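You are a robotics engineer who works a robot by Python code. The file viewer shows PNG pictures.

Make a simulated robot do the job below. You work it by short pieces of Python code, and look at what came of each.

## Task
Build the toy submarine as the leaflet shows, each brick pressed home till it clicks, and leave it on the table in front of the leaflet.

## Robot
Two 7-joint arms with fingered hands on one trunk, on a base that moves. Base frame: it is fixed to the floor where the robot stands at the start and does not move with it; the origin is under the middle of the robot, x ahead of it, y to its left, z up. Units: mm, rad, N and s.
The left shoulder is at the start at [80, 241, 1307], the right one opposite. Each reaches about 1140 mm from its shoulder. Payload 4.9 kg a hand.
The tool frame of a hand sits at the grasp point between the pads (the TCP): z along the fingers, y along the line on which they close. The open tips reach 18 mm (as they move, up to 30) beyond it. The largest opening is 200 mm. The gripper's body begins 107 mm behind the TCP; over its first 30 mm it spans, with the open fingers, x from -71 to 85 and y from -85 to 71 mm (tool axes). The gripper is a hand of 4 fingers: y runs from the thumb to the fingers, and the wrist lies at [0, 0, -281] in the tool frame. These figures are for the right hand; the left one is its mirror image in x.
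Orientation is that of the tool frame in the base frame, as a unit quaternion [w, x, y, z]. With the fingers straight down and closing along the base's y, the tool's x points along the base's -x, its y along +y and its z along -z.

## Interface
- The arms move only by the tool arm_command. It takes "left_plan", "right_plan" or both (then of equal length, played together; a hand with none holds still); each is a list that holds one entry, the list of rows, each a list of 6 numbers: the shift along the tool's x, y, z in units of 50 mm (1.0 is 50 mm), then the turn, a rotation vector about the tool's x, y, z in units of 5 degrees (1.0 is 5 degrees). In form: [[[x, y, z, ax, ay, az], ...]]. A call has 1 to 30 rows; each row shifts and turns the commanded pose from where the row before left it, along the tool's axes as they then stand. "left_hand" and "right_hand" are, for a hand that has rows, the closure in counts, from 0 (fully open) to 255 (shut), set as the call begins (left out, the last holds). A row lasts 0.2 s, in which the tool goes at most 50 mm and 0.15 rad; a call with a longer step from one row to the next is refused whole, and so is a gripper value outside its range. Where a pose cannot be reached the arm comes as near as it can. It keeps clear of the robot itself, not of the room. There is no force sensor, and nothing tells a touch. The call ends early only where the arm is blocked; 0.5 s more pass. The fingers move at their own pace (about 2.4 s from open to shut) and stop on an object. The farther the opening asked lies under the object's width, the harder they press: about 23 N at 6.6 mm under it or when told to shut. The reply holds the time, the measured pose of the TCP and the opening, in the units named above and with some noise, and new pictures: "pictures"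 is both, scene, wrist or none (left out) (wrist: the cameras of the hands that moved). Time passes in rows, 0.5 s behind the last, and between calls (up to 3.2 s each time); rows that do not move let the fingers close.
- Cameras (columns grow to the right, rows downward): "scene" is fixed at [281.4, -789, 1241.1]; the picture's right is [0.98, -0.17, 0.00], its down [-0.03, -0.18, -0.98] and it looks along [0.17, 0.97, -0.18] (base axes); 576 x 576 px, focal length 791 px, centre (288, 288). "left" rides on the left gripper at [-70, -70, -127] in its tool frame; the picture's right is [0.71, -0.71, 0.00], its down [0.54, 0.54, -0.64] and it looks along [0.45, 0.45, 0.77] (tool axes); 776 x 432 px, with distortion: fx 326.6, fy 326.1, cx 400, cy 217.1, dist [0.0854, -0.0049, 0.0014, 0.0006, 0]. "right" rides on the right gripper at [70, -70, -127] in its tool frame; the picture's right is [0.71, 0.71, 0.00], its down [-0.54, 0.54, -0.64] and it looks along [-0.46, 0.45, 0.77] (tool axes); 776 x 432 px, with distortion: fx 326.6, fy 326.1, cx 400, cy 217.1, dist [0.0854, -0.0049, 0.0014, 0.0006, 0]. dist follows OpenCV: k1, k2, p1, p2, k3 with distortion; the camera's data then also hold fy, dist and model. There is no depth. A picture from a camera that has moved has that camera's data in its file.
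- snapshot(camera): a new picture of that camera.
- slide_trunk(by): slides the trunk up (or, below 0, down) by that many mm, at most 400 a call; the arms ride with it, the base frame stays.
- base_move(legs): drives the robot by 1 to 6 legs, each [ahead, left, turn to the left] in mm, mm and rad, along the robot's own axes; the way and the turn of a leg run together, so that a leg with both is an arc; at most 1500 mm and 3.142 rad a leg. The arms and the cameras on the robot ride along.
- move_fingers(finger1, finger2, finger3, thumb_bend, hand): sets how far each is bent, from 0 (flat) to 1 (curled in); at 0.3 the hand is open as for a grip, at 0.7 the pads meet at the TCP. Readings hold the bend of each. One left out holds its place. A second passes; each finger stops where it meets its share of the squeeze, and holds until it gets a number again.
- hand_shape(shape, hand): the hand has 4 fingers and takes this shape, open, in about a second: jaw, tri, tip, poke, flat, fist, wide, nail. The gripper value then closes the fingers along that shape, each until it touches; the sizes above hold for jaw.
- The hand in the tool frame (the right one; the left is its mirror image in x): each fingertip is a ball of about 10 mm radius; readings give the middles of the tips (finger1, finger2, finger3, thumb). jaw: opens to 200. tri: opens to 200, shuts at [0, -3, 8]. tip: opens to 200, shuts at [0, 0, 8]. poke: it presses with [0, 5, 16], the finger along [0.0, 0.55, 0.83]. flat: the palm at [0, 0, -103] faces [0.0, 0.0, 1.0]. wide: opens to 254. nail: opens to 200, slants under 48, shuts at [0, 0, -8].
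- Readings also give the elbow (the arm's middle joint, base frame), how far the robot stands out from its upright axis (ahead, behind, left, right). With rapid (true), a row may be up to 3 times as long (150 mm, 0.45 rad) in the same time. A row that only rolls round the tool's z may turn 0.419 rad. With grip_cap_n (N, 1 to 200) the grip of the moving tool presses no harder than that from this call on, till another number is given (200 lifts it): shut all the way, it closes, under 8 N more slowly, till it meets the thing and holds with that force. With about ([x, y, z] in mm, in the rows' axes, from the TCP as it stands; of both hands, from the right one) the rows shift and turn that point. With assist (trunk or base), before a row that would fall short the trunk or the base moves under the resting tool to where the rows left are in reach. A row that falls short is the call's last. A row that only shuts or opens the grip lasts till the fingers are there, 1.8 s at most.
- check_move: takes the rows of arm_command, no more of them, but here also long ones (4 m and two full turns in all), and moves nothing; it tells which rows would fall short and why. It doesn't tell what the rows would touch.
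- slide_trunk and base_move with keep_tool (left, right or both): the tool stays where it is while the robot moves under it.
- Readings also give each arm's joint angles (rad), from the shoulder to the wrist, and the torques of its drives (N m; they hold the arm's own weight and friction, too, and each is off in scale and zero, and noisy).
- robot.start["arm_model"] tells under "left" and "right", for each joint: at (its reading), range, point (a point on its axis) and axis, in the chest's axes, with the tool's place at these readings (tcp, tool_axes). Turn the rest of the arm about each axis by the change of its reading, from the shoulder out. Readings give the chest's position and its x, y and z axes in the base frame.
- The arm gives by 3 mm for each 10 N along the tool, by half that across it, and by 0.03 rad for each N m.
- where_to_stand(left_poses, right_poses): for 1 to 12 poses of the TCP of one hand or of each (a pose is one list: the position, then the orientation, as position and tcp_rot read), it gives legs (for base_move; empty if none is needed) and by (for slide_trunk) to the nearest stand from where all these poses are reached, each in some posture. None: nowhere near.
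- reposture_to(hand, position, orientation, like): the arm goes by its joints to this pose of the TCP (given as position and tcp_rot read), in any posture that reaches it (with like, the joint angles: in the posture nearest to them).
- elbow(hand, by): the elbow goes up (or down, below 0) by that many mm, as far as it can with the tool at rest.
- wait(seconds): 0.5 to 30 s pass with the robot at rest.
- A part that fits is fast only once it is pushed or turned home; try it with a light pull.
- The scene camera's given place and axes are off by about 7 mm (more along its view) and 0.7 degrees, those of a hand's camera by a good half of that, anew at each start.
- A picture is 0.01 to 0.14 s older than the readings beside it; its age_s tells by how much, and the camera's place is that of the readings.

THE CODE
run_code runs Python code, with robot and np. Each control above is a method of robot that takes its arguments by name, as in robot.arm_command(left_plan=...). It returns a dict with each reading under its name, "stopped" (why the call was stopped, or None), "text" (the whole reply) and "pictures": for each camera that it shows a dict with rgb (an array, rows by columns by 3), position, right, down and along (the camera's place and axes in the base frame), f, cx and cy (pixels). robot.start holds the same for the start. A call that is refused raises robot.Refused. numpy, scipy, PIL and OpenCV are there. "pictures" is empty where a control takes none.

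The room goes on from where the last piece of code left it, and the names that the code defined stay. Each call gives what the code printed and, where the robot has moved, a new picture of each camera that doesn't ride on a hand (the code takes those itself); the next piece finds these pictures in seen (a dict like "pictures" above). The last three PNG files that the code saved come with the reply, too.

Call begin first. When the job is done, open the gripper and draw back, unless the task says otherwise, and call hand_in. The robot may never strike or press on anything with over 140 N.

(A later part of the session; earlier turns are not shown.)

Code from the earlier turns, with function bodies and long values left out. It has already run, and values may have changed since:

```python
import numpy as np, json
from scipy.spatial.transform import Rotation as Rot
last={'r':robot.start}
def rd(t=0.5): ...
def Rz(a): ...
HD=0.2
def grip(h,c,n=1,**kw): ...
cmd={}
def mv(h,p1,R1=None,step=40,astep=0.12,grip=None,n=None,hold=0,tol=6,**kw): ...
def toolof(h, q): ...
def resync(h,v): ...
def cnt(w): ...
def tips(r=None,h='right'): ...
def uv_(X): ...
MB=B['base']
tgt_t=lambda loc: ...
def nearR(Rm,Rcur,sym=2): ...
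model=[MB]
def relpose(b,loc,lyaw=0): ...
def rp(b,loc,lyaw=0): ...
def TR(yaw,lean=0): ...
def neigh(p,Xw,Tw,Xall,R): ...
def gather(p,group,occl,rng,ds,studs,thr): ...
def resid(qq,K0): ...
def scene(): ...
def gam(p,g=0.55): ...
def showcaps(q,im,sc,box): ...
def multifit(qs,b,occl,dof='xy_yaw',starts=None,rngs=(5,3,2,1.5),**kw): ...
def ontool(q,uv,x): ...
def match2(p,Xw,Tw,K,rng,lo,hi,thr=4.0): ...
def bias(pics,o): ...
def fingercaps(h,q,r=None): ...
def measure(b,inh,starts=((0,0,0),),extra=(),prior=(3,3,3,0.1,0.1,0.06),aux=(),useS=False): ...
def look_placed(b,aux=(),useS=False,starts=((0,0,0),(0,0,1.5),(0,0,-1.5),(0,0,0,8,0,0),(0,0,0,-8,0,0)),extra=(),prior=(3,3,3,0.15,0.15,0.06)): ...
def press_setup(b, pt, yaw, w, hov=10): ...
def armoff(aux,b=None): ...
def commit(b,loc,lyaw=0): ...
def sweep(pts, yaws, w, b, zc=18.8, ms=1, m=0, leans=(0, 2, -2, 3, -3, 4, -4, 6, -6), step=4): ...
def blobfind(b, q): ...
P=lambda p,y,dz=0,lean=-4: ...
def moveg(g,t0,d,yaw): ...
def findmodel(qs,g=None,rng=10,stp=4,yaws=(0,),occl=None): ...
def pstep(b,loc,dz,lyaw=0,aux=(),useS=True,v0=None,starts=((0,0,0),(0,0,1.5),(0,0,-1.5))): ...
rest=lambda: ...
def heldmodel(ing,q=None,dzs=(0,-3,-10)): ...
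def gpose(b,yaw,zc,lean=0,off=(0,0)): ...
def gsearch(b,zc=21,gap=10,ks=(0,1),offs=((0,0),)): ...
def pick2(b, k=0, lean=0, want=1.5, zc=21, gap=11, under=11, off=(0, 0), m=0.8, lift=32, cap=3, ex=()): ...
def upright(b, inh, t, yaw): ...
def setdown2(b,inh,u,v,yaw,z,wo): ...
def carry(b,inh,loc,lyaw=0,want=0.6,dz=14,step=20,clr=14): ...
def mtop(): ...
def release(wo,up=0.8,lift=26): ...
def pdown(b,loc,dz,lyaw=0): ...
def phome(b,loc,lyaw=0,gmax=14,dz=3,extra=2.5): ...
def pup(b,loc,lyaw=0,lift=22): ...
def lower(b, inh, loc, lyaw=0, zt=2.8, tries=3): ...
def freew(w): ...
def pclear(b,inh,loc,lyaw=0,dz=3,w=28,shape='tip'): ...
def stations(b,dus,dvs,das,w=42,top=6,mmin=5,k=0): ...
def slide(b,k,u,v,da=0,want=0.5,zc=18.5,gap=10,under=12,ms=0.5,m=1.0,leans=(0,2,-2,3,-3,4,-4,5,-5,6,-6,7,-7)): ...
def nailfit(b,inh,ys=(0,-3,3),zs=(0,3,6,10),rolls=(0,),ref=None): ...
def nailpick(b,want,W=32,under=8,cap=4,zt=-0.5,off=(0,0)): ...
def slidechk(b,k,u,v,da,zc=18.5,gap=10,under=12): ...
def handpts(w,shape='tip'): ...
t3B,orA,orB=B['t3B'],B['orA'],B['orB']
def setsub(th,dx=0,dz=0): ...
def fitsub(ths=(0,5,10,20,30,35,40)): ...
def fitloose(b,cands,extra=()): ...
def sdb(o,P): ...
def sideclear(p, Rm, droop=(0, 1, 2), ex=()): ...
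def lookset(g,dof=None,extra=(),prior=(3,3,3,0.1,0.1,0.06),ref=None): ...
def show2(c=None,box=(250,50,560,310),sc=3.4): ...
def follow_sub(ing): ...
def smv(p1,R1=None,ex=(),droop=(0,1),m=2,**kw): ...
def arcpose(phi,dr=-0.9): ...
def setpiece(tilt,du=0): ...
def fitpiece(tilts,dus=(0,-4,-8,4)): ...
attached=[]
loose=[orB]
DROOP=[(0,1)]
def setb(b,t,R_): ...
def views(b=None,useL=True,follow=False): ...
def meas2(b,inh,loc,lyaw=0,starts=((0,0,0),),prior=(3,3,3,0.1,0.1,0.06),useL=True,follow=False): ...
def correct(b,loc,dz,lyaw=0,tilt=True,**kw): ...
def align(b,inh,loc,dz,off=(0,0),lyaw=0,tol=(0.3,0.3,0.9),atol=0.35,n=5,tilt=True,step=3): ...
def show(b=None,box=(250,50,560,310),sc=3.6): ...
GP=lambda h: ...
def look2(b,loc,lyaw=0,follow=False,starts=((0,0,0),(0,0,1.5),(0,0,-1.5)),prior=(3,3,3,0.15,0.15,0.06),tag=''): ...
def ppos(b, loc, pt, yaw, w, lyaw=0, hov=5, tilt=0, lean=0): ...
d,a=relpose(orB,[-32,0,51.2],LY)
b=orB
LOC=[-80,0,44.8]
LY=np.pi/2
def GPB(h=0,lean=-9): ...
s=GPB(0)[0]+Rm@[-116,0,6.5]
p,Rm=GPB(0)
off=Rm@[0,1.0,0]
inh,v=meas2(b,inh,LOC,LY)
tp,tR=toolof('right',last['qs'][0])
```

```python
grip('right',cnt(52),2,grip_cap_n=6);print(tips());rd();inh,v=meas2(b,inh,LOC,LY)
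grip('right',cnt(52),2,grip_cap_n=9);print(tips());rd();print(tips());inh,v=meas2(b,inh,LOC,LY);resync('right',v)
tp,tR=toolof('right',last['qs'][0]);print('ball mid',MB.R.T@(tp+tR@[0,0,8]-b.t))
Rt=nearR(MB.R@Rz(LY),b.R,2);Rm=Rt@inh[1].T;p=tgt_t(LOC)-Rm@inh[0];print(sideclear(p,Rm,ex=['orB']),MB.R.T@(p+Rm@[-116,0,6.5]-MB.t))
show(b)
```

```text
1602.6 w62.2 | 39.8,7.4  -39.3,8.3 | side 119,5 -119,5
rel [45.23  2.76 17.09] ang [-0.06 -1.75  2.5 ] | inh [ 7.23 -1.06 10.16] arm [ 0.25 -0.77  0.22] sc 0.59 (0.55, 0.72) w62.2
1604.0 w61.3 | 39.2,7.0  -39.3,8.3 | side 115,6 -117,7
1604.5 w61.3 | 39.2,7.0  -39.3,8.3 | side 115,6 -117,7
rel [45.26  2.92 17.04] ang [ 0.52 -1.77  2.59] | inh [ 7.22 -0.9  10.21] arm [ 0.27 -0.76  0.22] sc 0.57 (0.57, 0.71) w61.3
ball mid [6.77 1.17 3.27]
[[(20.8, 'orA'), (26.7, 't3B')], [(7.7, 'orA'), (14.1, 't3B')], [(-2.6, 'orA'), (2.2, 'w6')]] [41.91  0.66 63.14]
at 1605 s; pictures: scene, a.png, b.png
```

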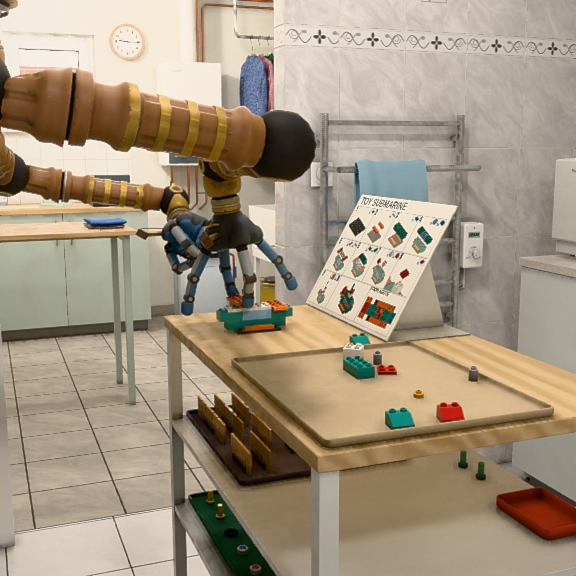

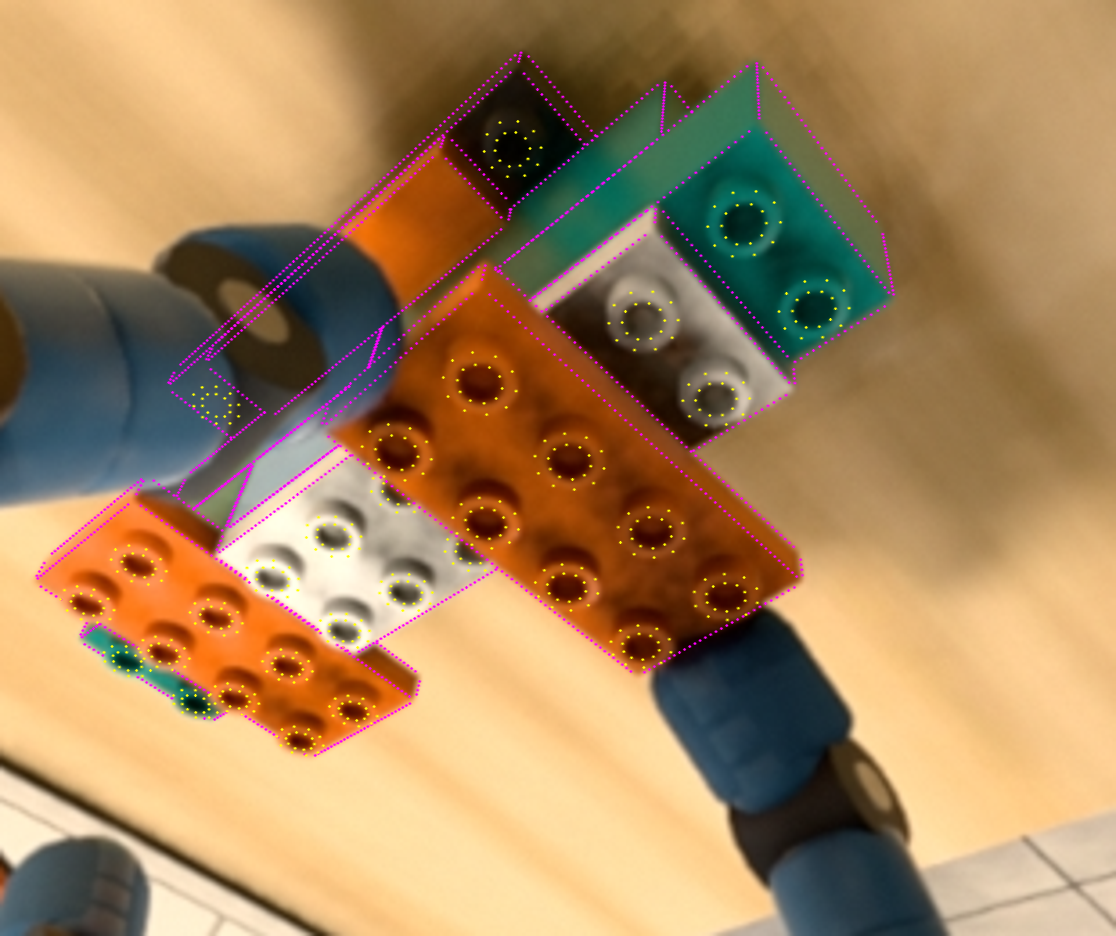

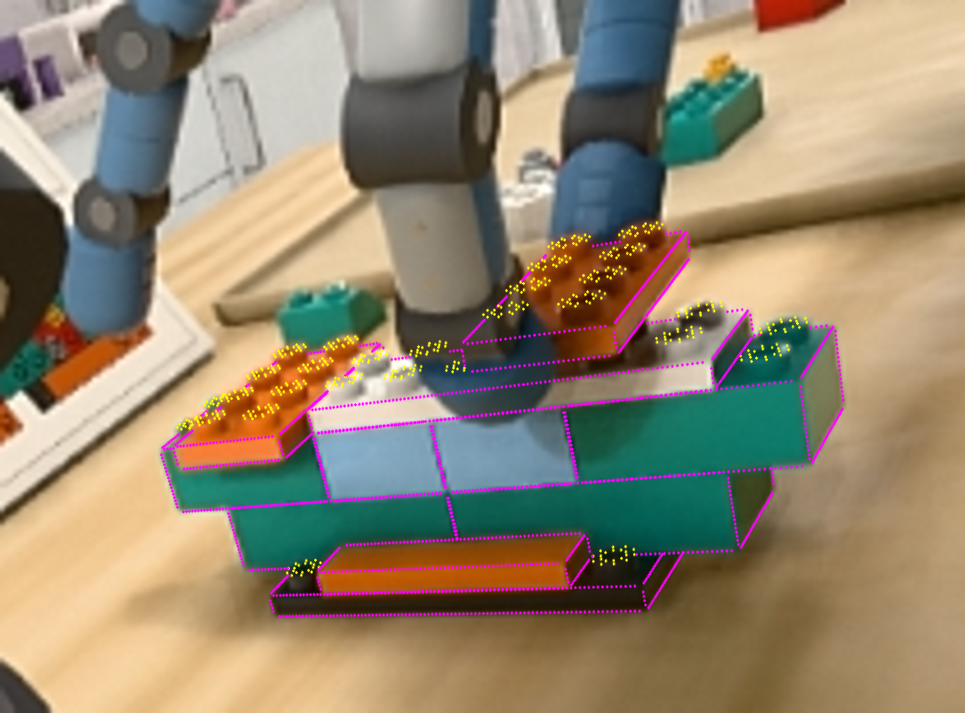

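```python
DROOP[0]=(0,1,2)
Rt=Rot.from_rotvec(MB.R@[0,np.radians(-0.8),0]).as_matrix()@nearR(MB.R@Rz(LY),b.R,2);Rm=Rt@inh[1].T
smv(tgt_t([-82.5,0,44.8+17])-Rm@inh[0],Rm,step=8,ex=['orB'],droop=(0,1,2))
inh,v=meas2(b,inh,LOC,LY);resync('right',v)
inh=align(b,inh,LOC,7.5,off=(-2.2,0),lyaw=LY,tol=(0.6,0.5,1),atol=0.5,n=3,tilt=False)
tp,tR=toolof('right',last['qs'][0]);print('side',MB.R.T@(tp+tR@[-116,0,6.5]-MB.t))
show(b)
```

```text
rel [-2.75 -0.6  16.46] ang [ 0.05 -1.15  0.23] | inh [ 6.98 -0.63 10.66] arm [-0.39 -0.92 -0.12] sc 0.60 (0.67, 0.71) w61.3
rel [-1.92  0.87  7.66] ang [-0.11 -1.14  0.21] | inh [ 7.03 -0.69 10.52] arm [0.15 1.02 0.03] sc 0.61 (0.65, 0.71) w61.3
rel [-2.31 -0.26  7.11] ang [-0.1  -1.43 -0.17] | inh [ 6.89 -0.58 10.75] arm [-0.2  -0.43 -0.18] sc 0.62 (0.67, 0.71) w61.3
side [38.92 -0.58 72.49]
at 1608 s; pictures: scene, a.png, b.png
```

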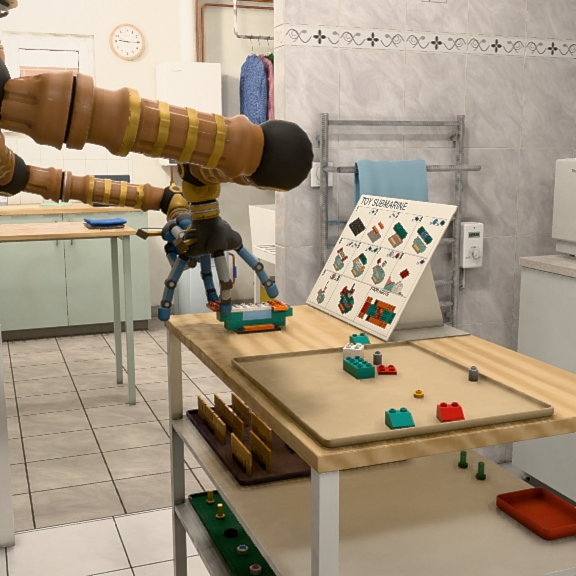

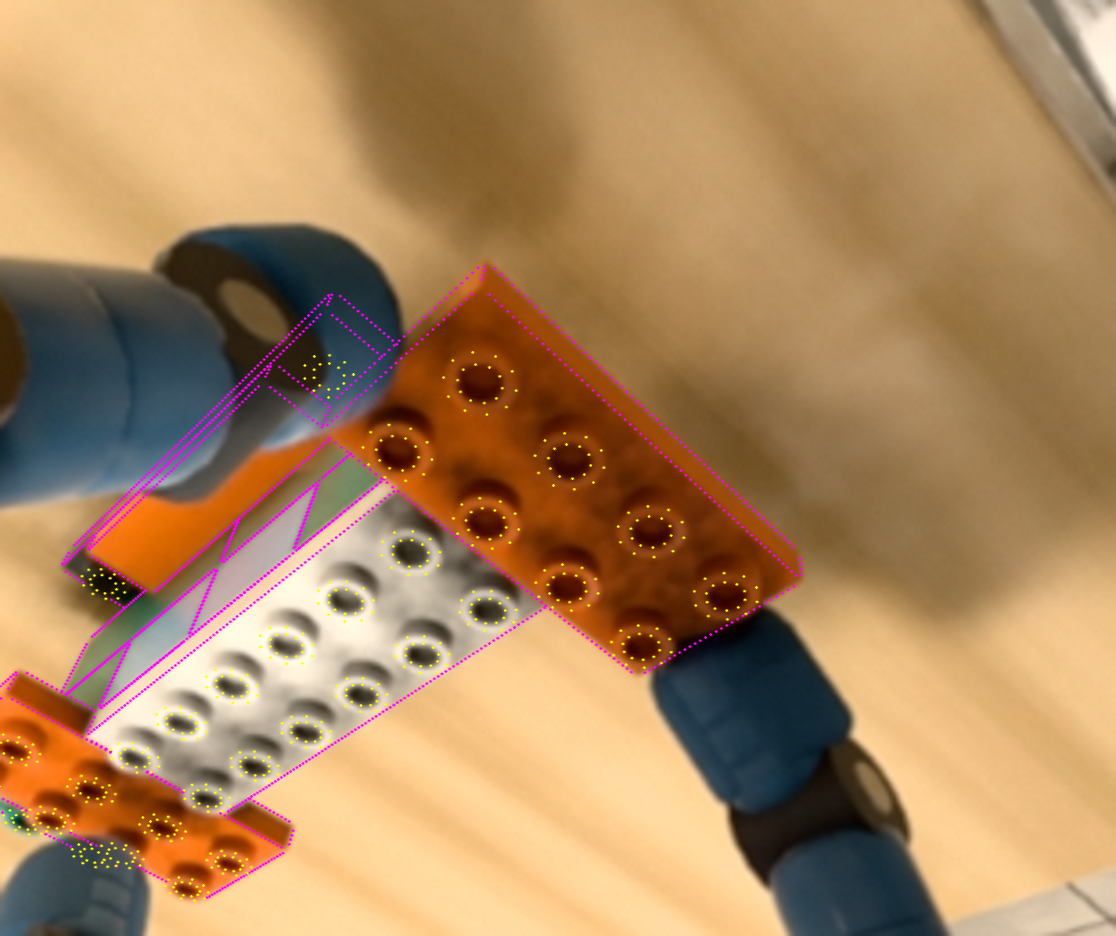

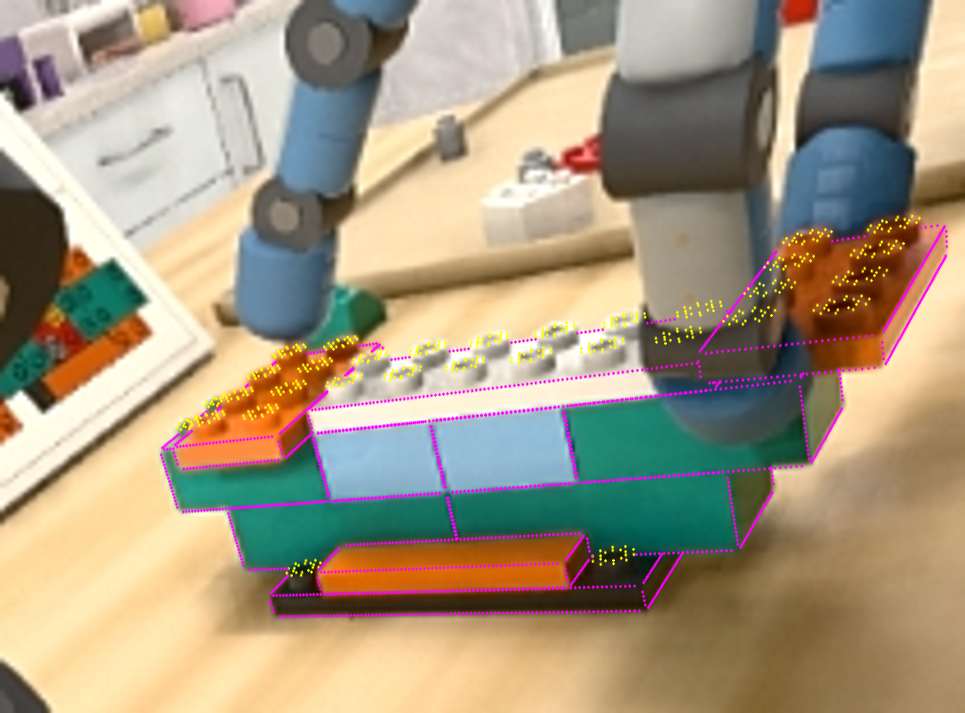

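```python
inh=align(b,inh,LOC,5.0,off=(-1.5,0),lyaw=LY,tol=(0.6,0.45,0.6),atol=0.45,n=3,tilt=False,step=1.5)
inh=align(b,inh,LOC,5.0,off=(-0.15,0),lyaw=LY,tol=(0.3,0.35,0.6),atol=0.45,n=4,tilt=False,step=1.0)
show(b)
```

```text
rel [-1.21 -0.33  5.18] ang [-0.37 -1.4  -0.27] | inh [ 7.03 -0.63 10.44] arm [ 0.5  -0.21 -0.11] sc 0.61 (0.66, 0.71) w61.7
rel [-0.47  0.9   4.7 ] ang [-0.85 -1.51  0.2 ] | inh [ 6.95 -0.2  10.54] arm [-0.51  0.4  -0.2 ] sc 0.62 (0.67, 0.71) w61.6
rel [0.15 0.66 5.28] ang [-0.85 -1.05  0.19] | inh [ 7.03 -0.2  10.46] arm [0.25 0.75 0.21] sc 0.65 (0.64, 0.71) w61.6
rel [-0.02 -0.43  5.51] ang [-0.85 -1.61 -0.25] | inh [ 6.91 -0.14 10.65] arm [ 0.07 -0.5   0.68] sc 0.63 (0.67, 0.7) w61.6
rel [ 0.04 -0.5   4.54] ang [-0.82 -2.2  -0.14] | inh [ 6.87 -0.1  10.76] arm [ 0.25 -0.53 -0.35] sc 0.61 (0.67, 0.71) w61.6
at 1612 s; pictures: scene, a.png, b.png
```

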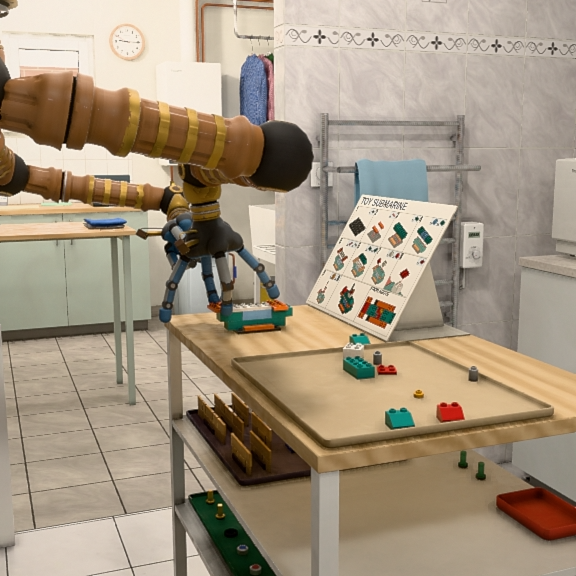

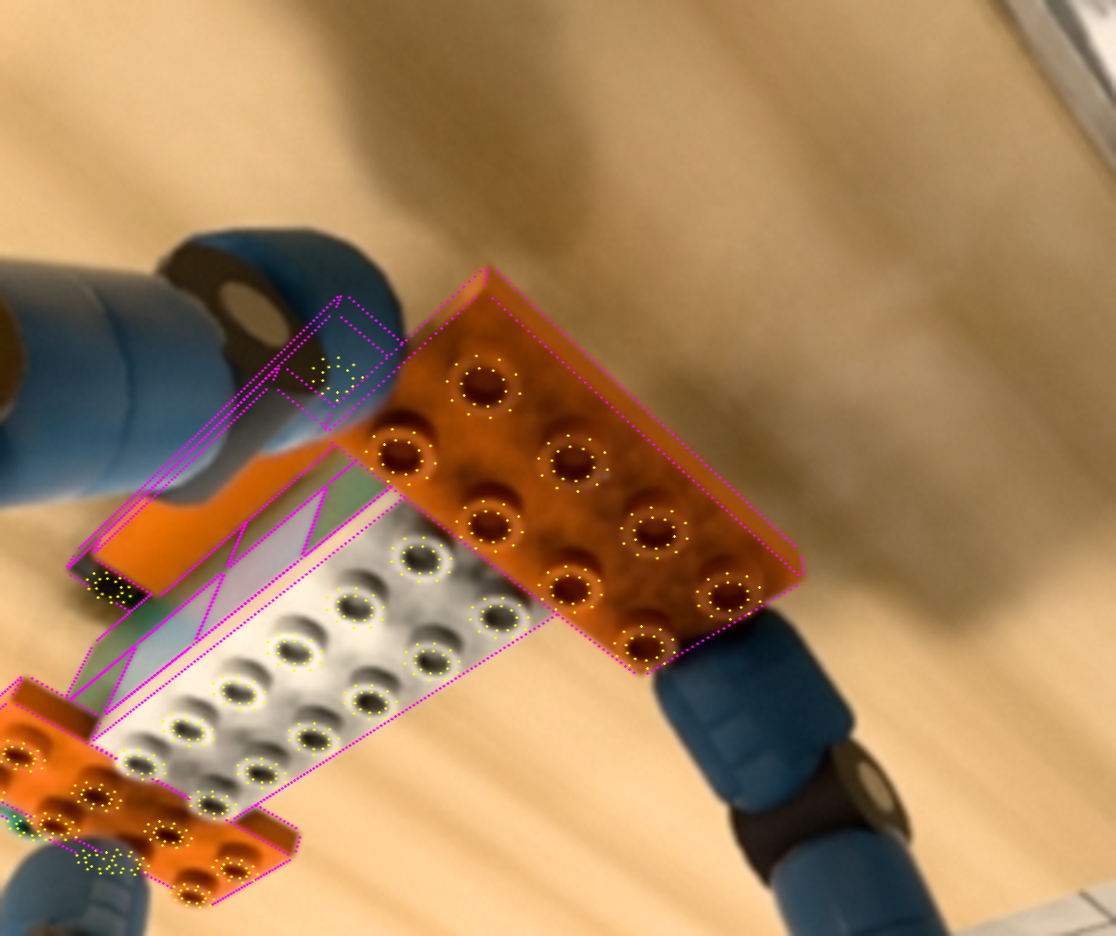

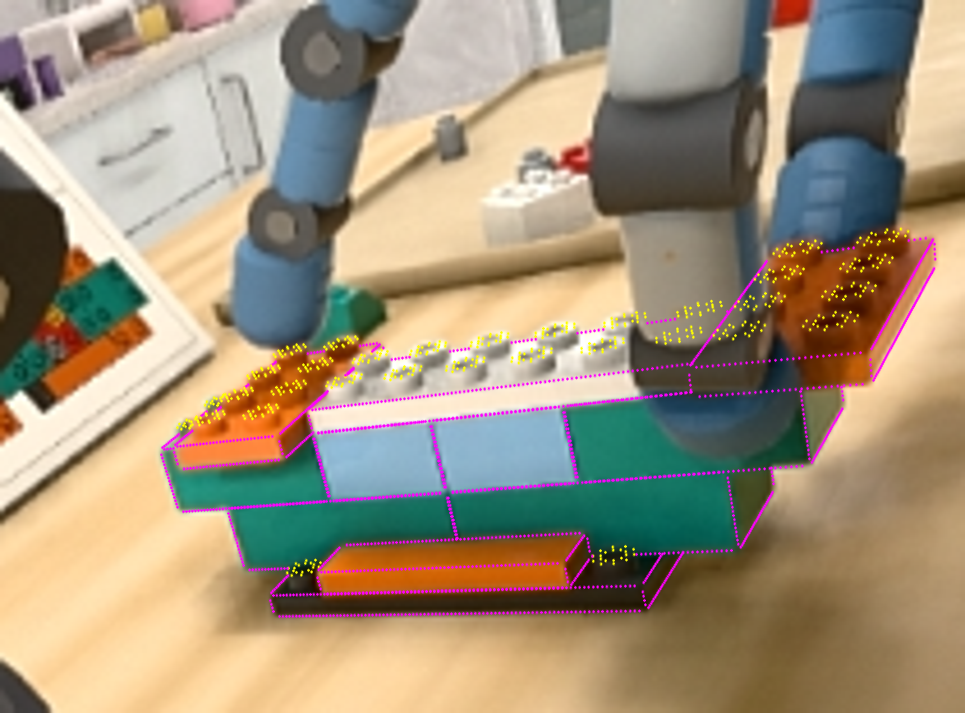

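```python
def camR(q): return np.array([q['right'],q['down'],q['along']]).T
L0=(np.array(last['L']['position']).copy(),camR(last['L']).copy(),MB.t.copy(),MB.R.copy())
def mtilt():
    # motion of the model as seen by the resting left camera
    L=last['L'];Ra=MB.R.T@camR(L);Rb=L0[3].T@L0[1];M=Rb@Ra.T
    pa=MB.R.T@(np.array(L['position'])-MB.t);pb=L0[3].T@(L0[0]-L0[2]);return 'model turn %s shift %s'%(np.degrees(Rot.from_matrix(M).as_rotvec()),pb-M@pa)
def pstep(d,rv=None):
    p0,R0=cmd['right'];M=Rot.from_rotvec(MB.R@np.radians(rv if rv is not None else [0,0,0])).as_matrix()
    mv('right',b.t+M@(p0-b.t)+MB.R@np.array(d,float),M@R0,step=1.2,tol=15)
    global inh
    tp0=last.get('give',np.zeros(3))
    qs,oc,tp,tR,v=views(b);setb(b,tp+tR@inh[0],tR@inh[1])
    s=multifit(qs,b,oc,'all',starts=[np.zeros(3),np.array([0,0,1.5])],prior=(3,3,3,0.1,0.1,0.06),rngs=(4,2.5,1.5,1.5))['score']
    inh=(tR.T@(b.t-tp),tR.T@b.R)
    print(rp(b,LOC,LY),'ball',MB.R.T@(tp+tR@[0,0,8]-b.t),'give',MB.R.T@v[:3],'sc %.2f'%s,last['ms'],'\n   ',mtilt(),tips());return v
v=pstep([0,0.45,-0.5],[0.5,0.7,0.1]);v=pstep([0,0,-1.0]);show(b)
```

```text
rel [-0.53  0.11  4.25] ang [-0.19 -1.    0.15] ball [6.6  0.15 3.41] give [-0.45  0.24  0.02] sc 0.61 (0.68, 0.7) 
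    model turn [-0.    0.   -0.01] shift [-0.18  0.09 -0.09] 1612.8 w61.6 | 40.1,8.4  -37.6,7.3 | side 115,6 -117,7
rel [-0.24  0.02  3.36] ang [-0.29 -0.89  0.13] ball [6.73 0.22 3.1 ] give [-0.03  0.22 -0.18] sc 0.62 (0.68, 0.71) 
    model turn [ 0.02 -0.01 -0.02] shift [ 0.05  0.11 -0.08] 1613.5 w61.6 | 40.1,8.4  -37.6,7.3 | side 115,6 -117,7
at 1614 s; pictures: scene, a.png, b.png
```

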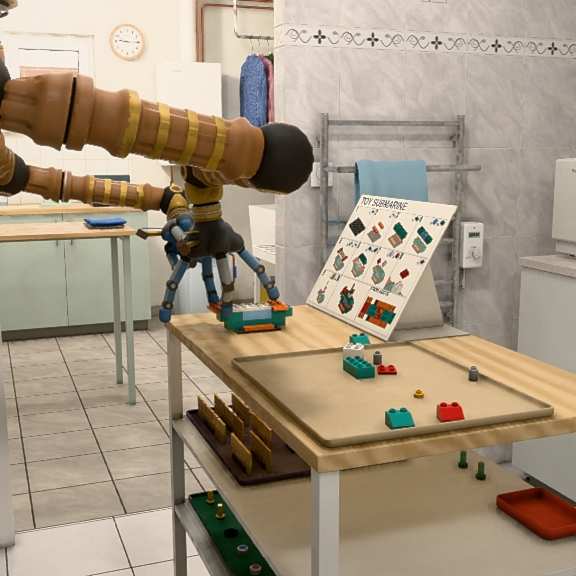

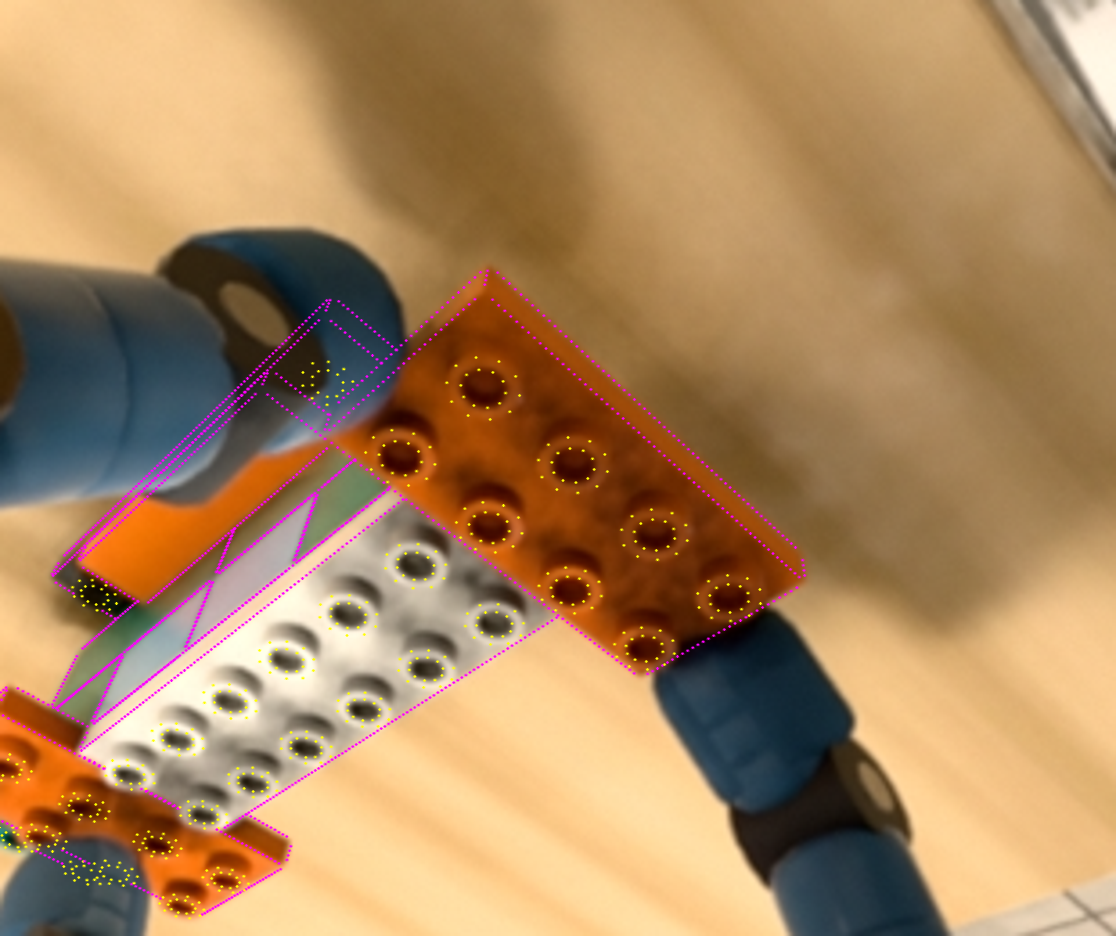

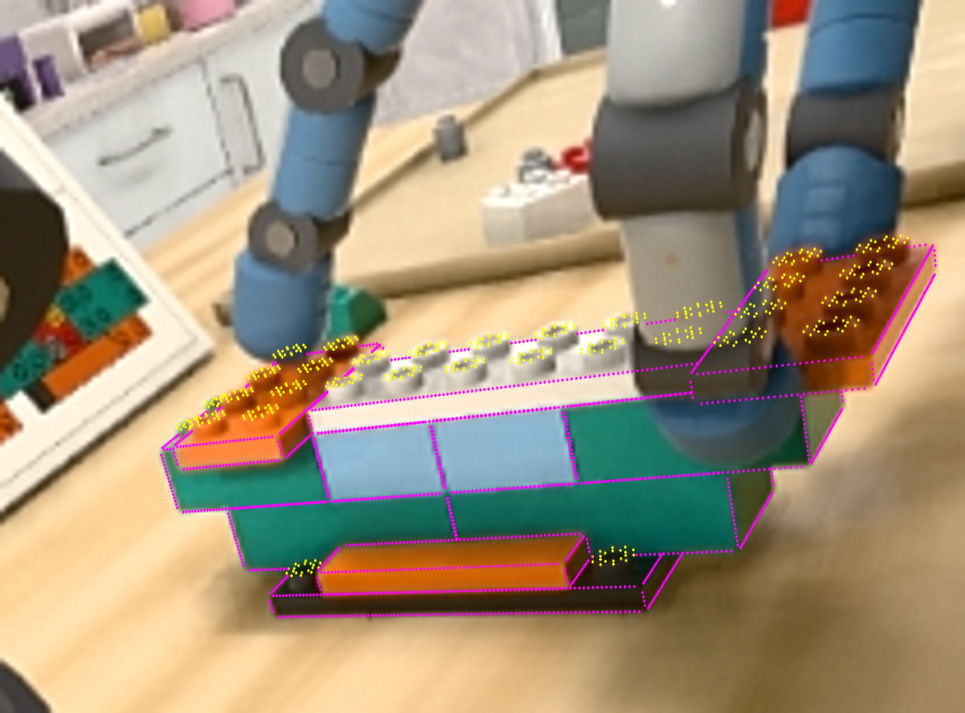

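```python
v=pstep([0.3,0,-1.3]);v=pstep([0,0,-1.3]);show(b)
```

```text
rel [-0.17  0.06  2.66] ang [-0.29 -3.07  0.05] ball [6.67 0.32 2.79] give [-0.29  0.35  0.11] sc 0.61 (0.67, 0.69) 
    model turn [ 0.01 -0.13 -0.05] shift [ 0.02 -0.06  0.05] 1614.4 w61.7 | 40.1,8.4  -37.6,7.3 | side 115,6 -117,7
rel [-0.08  0.18  2.37] ang [-0.53 -2.53 -0.04] ball [7.04 0.44 2.11] give [0.22 0.6  0.45] sc 0.62 (0.65, 0.69) 
    model turn [ 0.01 -0.45 -0.17] shift [-0.18  0.14  0.62] 1615.3 w62.1 | 40.1,8.4  -37.6,7.3 | side 115,6 -117,7
at 1615 s; pictures: scene, a.png, b.png
```

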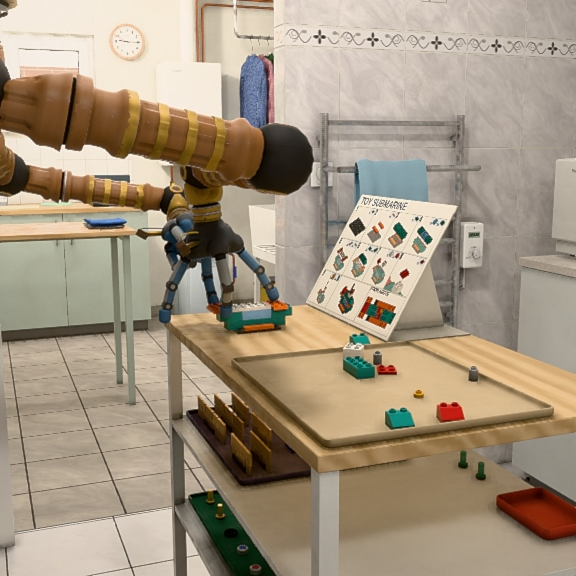

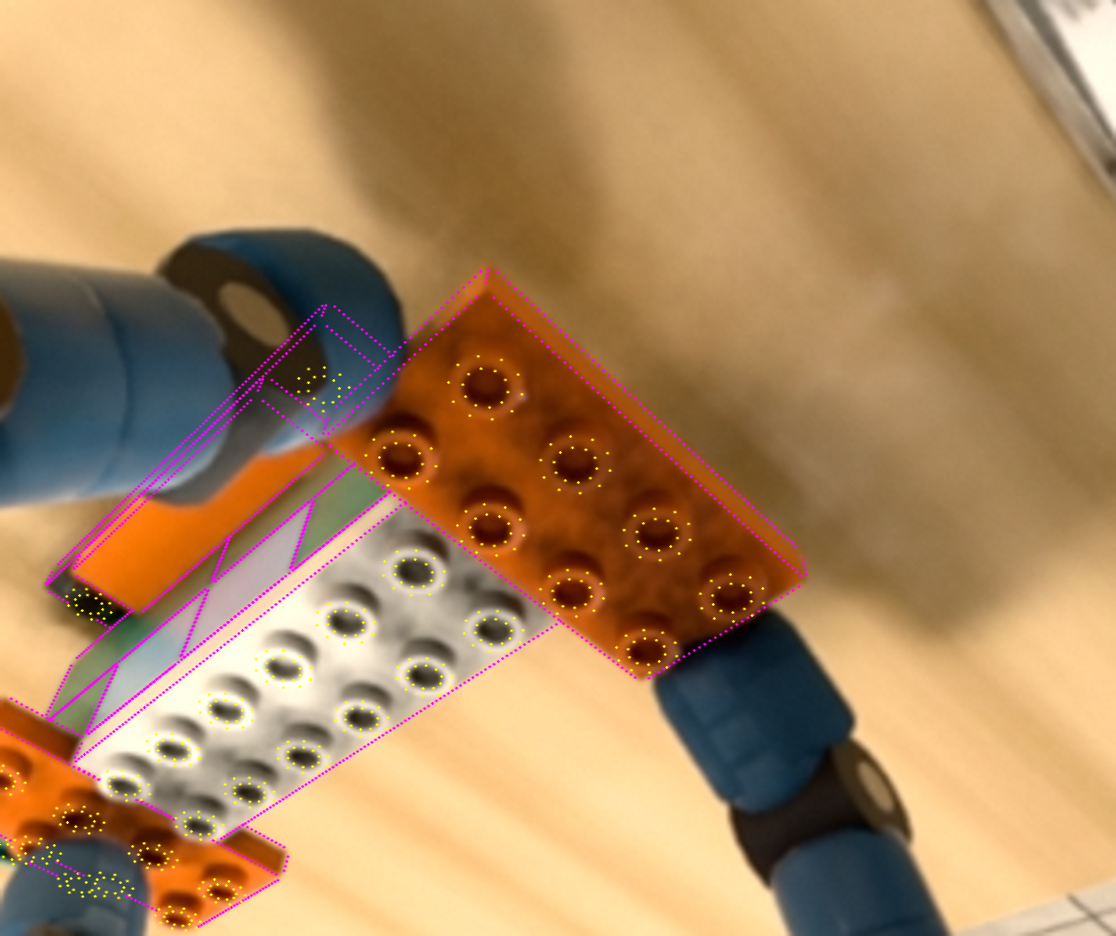

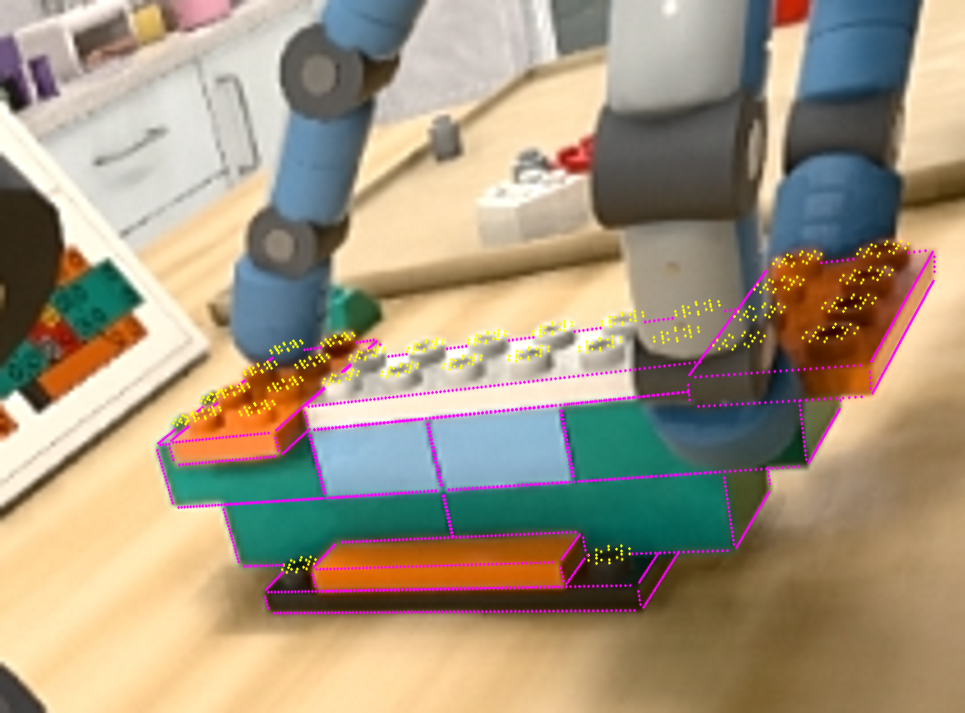

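```python
grip('right',cnt(52),2,grip_cap_n=15);rd();v=pstep([0,0,-0.1]);v=pstep([0,0,-1.2]);show(b)
```

```text
rel [-0.15  0.17  2.4 ] ang [ 0.14 -2.54 -0.15] ball [6.68 0.44 2.09] give [-0.24  0.59  0.57] sc 0.61 (0.67, 0.7) 
    model turn [ 0.02 -0.26 -0.1 ] shift [-0.1   0.16  0.33] 1617.5 w61.7 | 39.0,6.3  -37.6,7.3 | side 115,6 -115,6
rel [-0.14  0.13  2.43] ang [ 0.09 -2.54 -0.13] ball [6.81 0.42 1.86] give [-0.13  0.52  1.56] sc 0.63 (0.67, 0.7) 
    model turn [ 0.05 -0.14 -0.05] shift [ 0.07 -0.04  0.03] 1618.2 w61.7 | 39.0,6.3  -37.6,7.3 | side 115,6 -115,6
at 1618 s; pictures: scene, a.png, b.png
```

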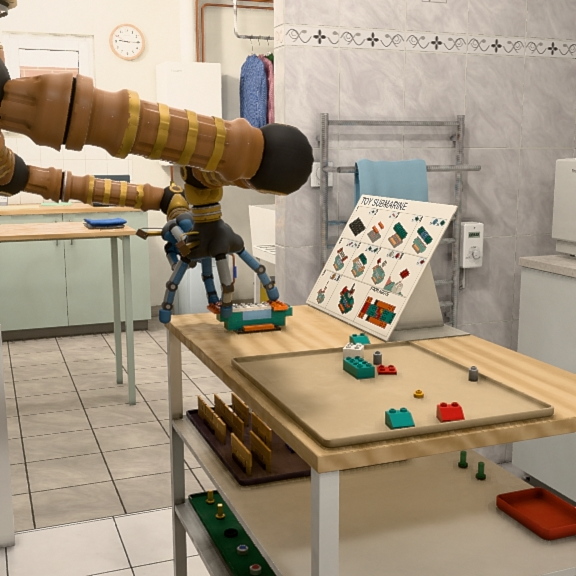

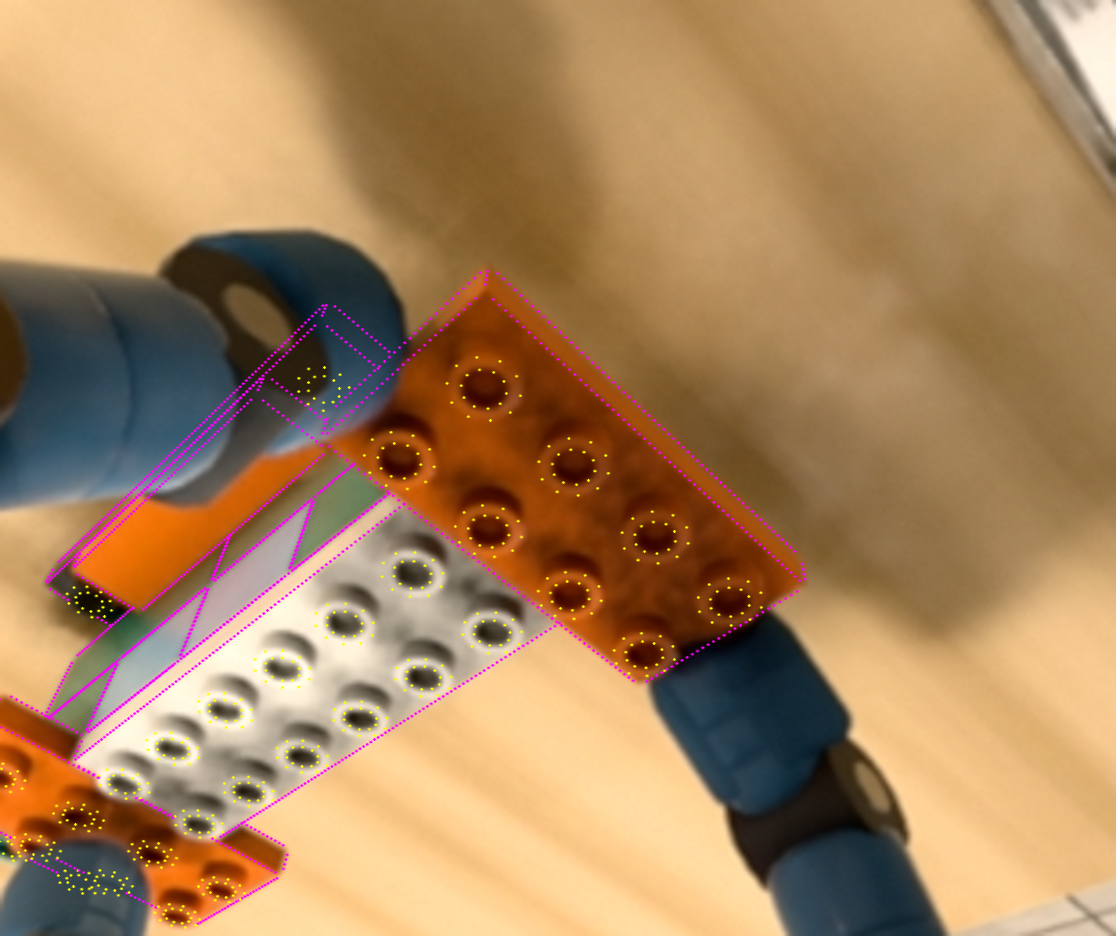

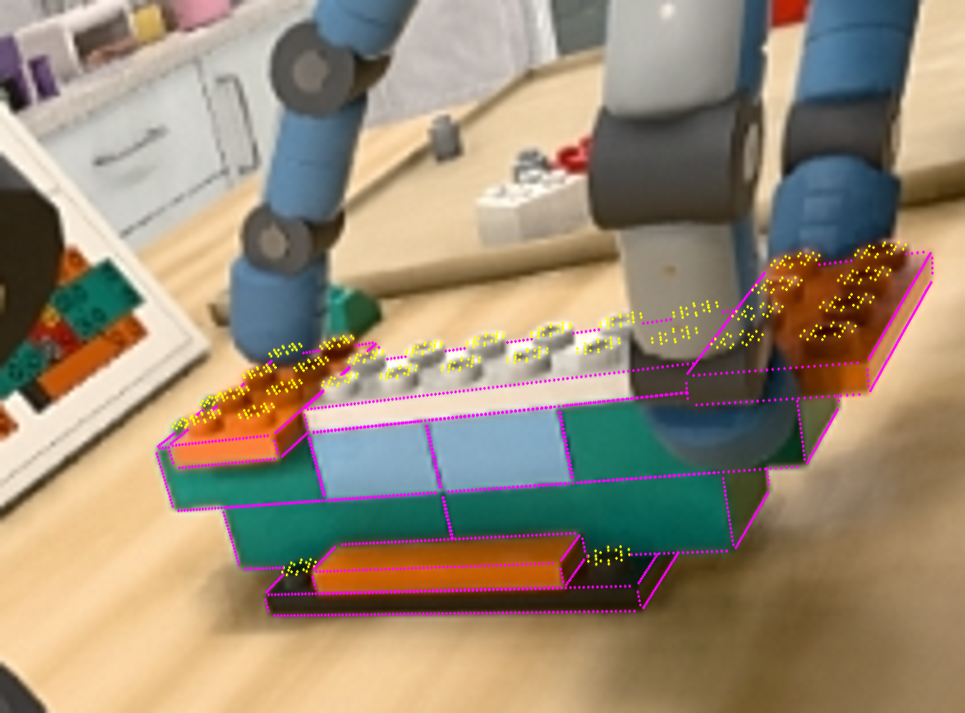

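```python
v=pstep([0,0,-1.5]);v=pstep([0,0,-1.3],[0,-0.4,0]);show(b)
```

```text
rel [-0.8   0.14  1.45] ang [-0.25 -2.17 -0.13] ball [7.67 0.77 1.23] give [0.15 0.9  1.46] sc 0.51 (0.63, 0.65) 
    model turn [ 0.03 -0.95 -0.29] shift [-0.08  0.86  1.39] 1619.0 w61.5 | 39.3,6.2  -37.6,7.3 | side 115,6 -115,6
rel [ 0.11  0.1  -0.49] ang [ 0.01 -4.47 -0.04] ball [7.03 0.61 1.85] give [0.41 0.7  1.38] sc 0.59 (0.65, 0.69) 
    model turn [ 0.05 -0.5  -0.1 ] shift [0.08 0.89 0.85] 1620.0 w61.7 | 39.3,6.2  -37.6,7.3 | side 115,6 -116,6
at 1620 s; pictures: scene, a.png, b.png
```

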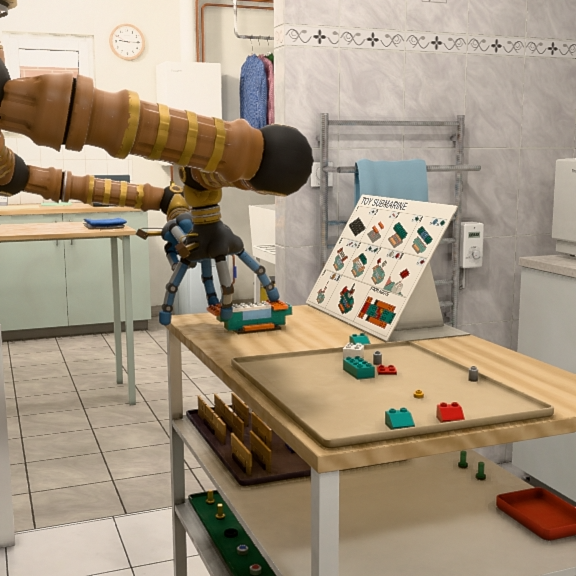

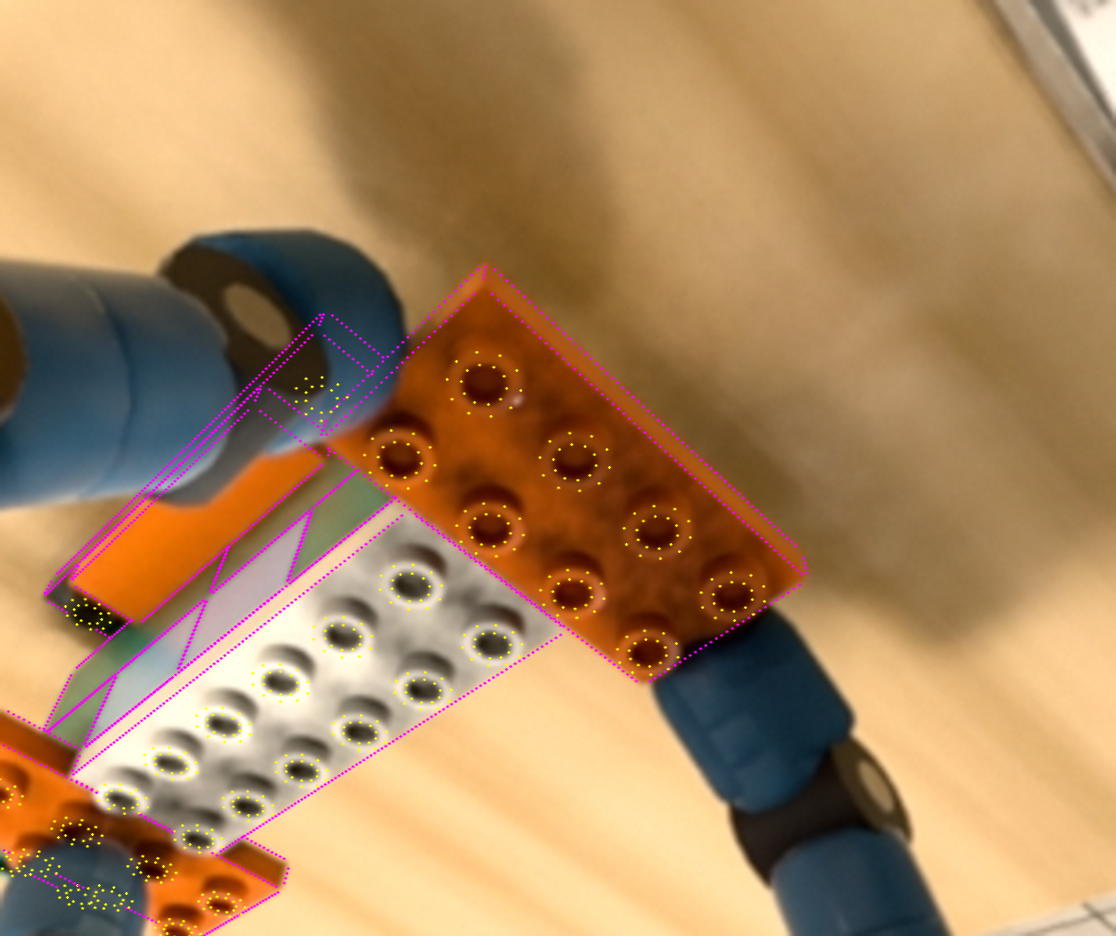

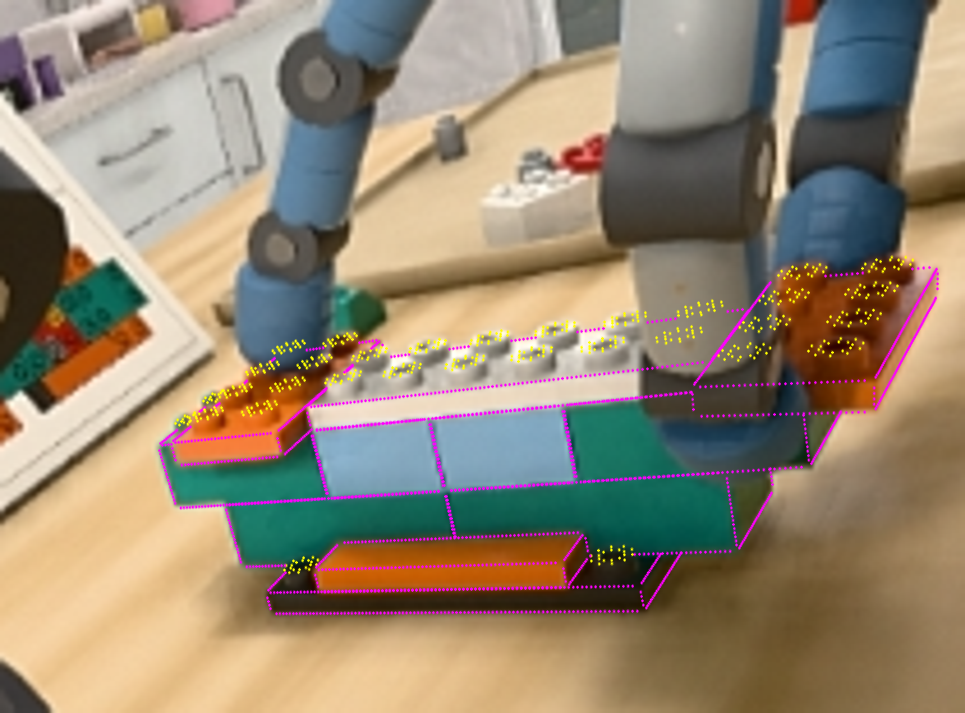

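```python
v=pstep([0.2,0,-1.0],[0,0.3,0]);v=pstep([0,0,-1.0]);show(b)
```

```text
rel [ 0.06  0.11 -0.4 ] ang [ 0.18 -3.55  0.06] ball [7.   0.47 1.63] give [0.09 0.55 2.29] sc 0.61 (0.65, 0.7) 
    model turn [ 0.02 -0.31 -0.04] shift [0.23 0.72 0.57] 1620.7 w61.7 | 39.4,7.1  -37.6,7.3 | side 115,6 -116,6
rel [ 0.13  0.13 -0.38] ang [ 0.08 -2.14 -0.22] ball [6.65 0.57 1.18] give [-0.2   0.68  2.84] sc 0.60 (0.66, 0.7) 
    model turn [ 0.03 -0.29 -0.02] shift [0.24 0.9  0.55] 1621.3 w61.7 | 39.4,7.1  -37.6,7.3 | side 115,6 -116,6
at 1621 s; pictures: scene, a.png, b.png
```

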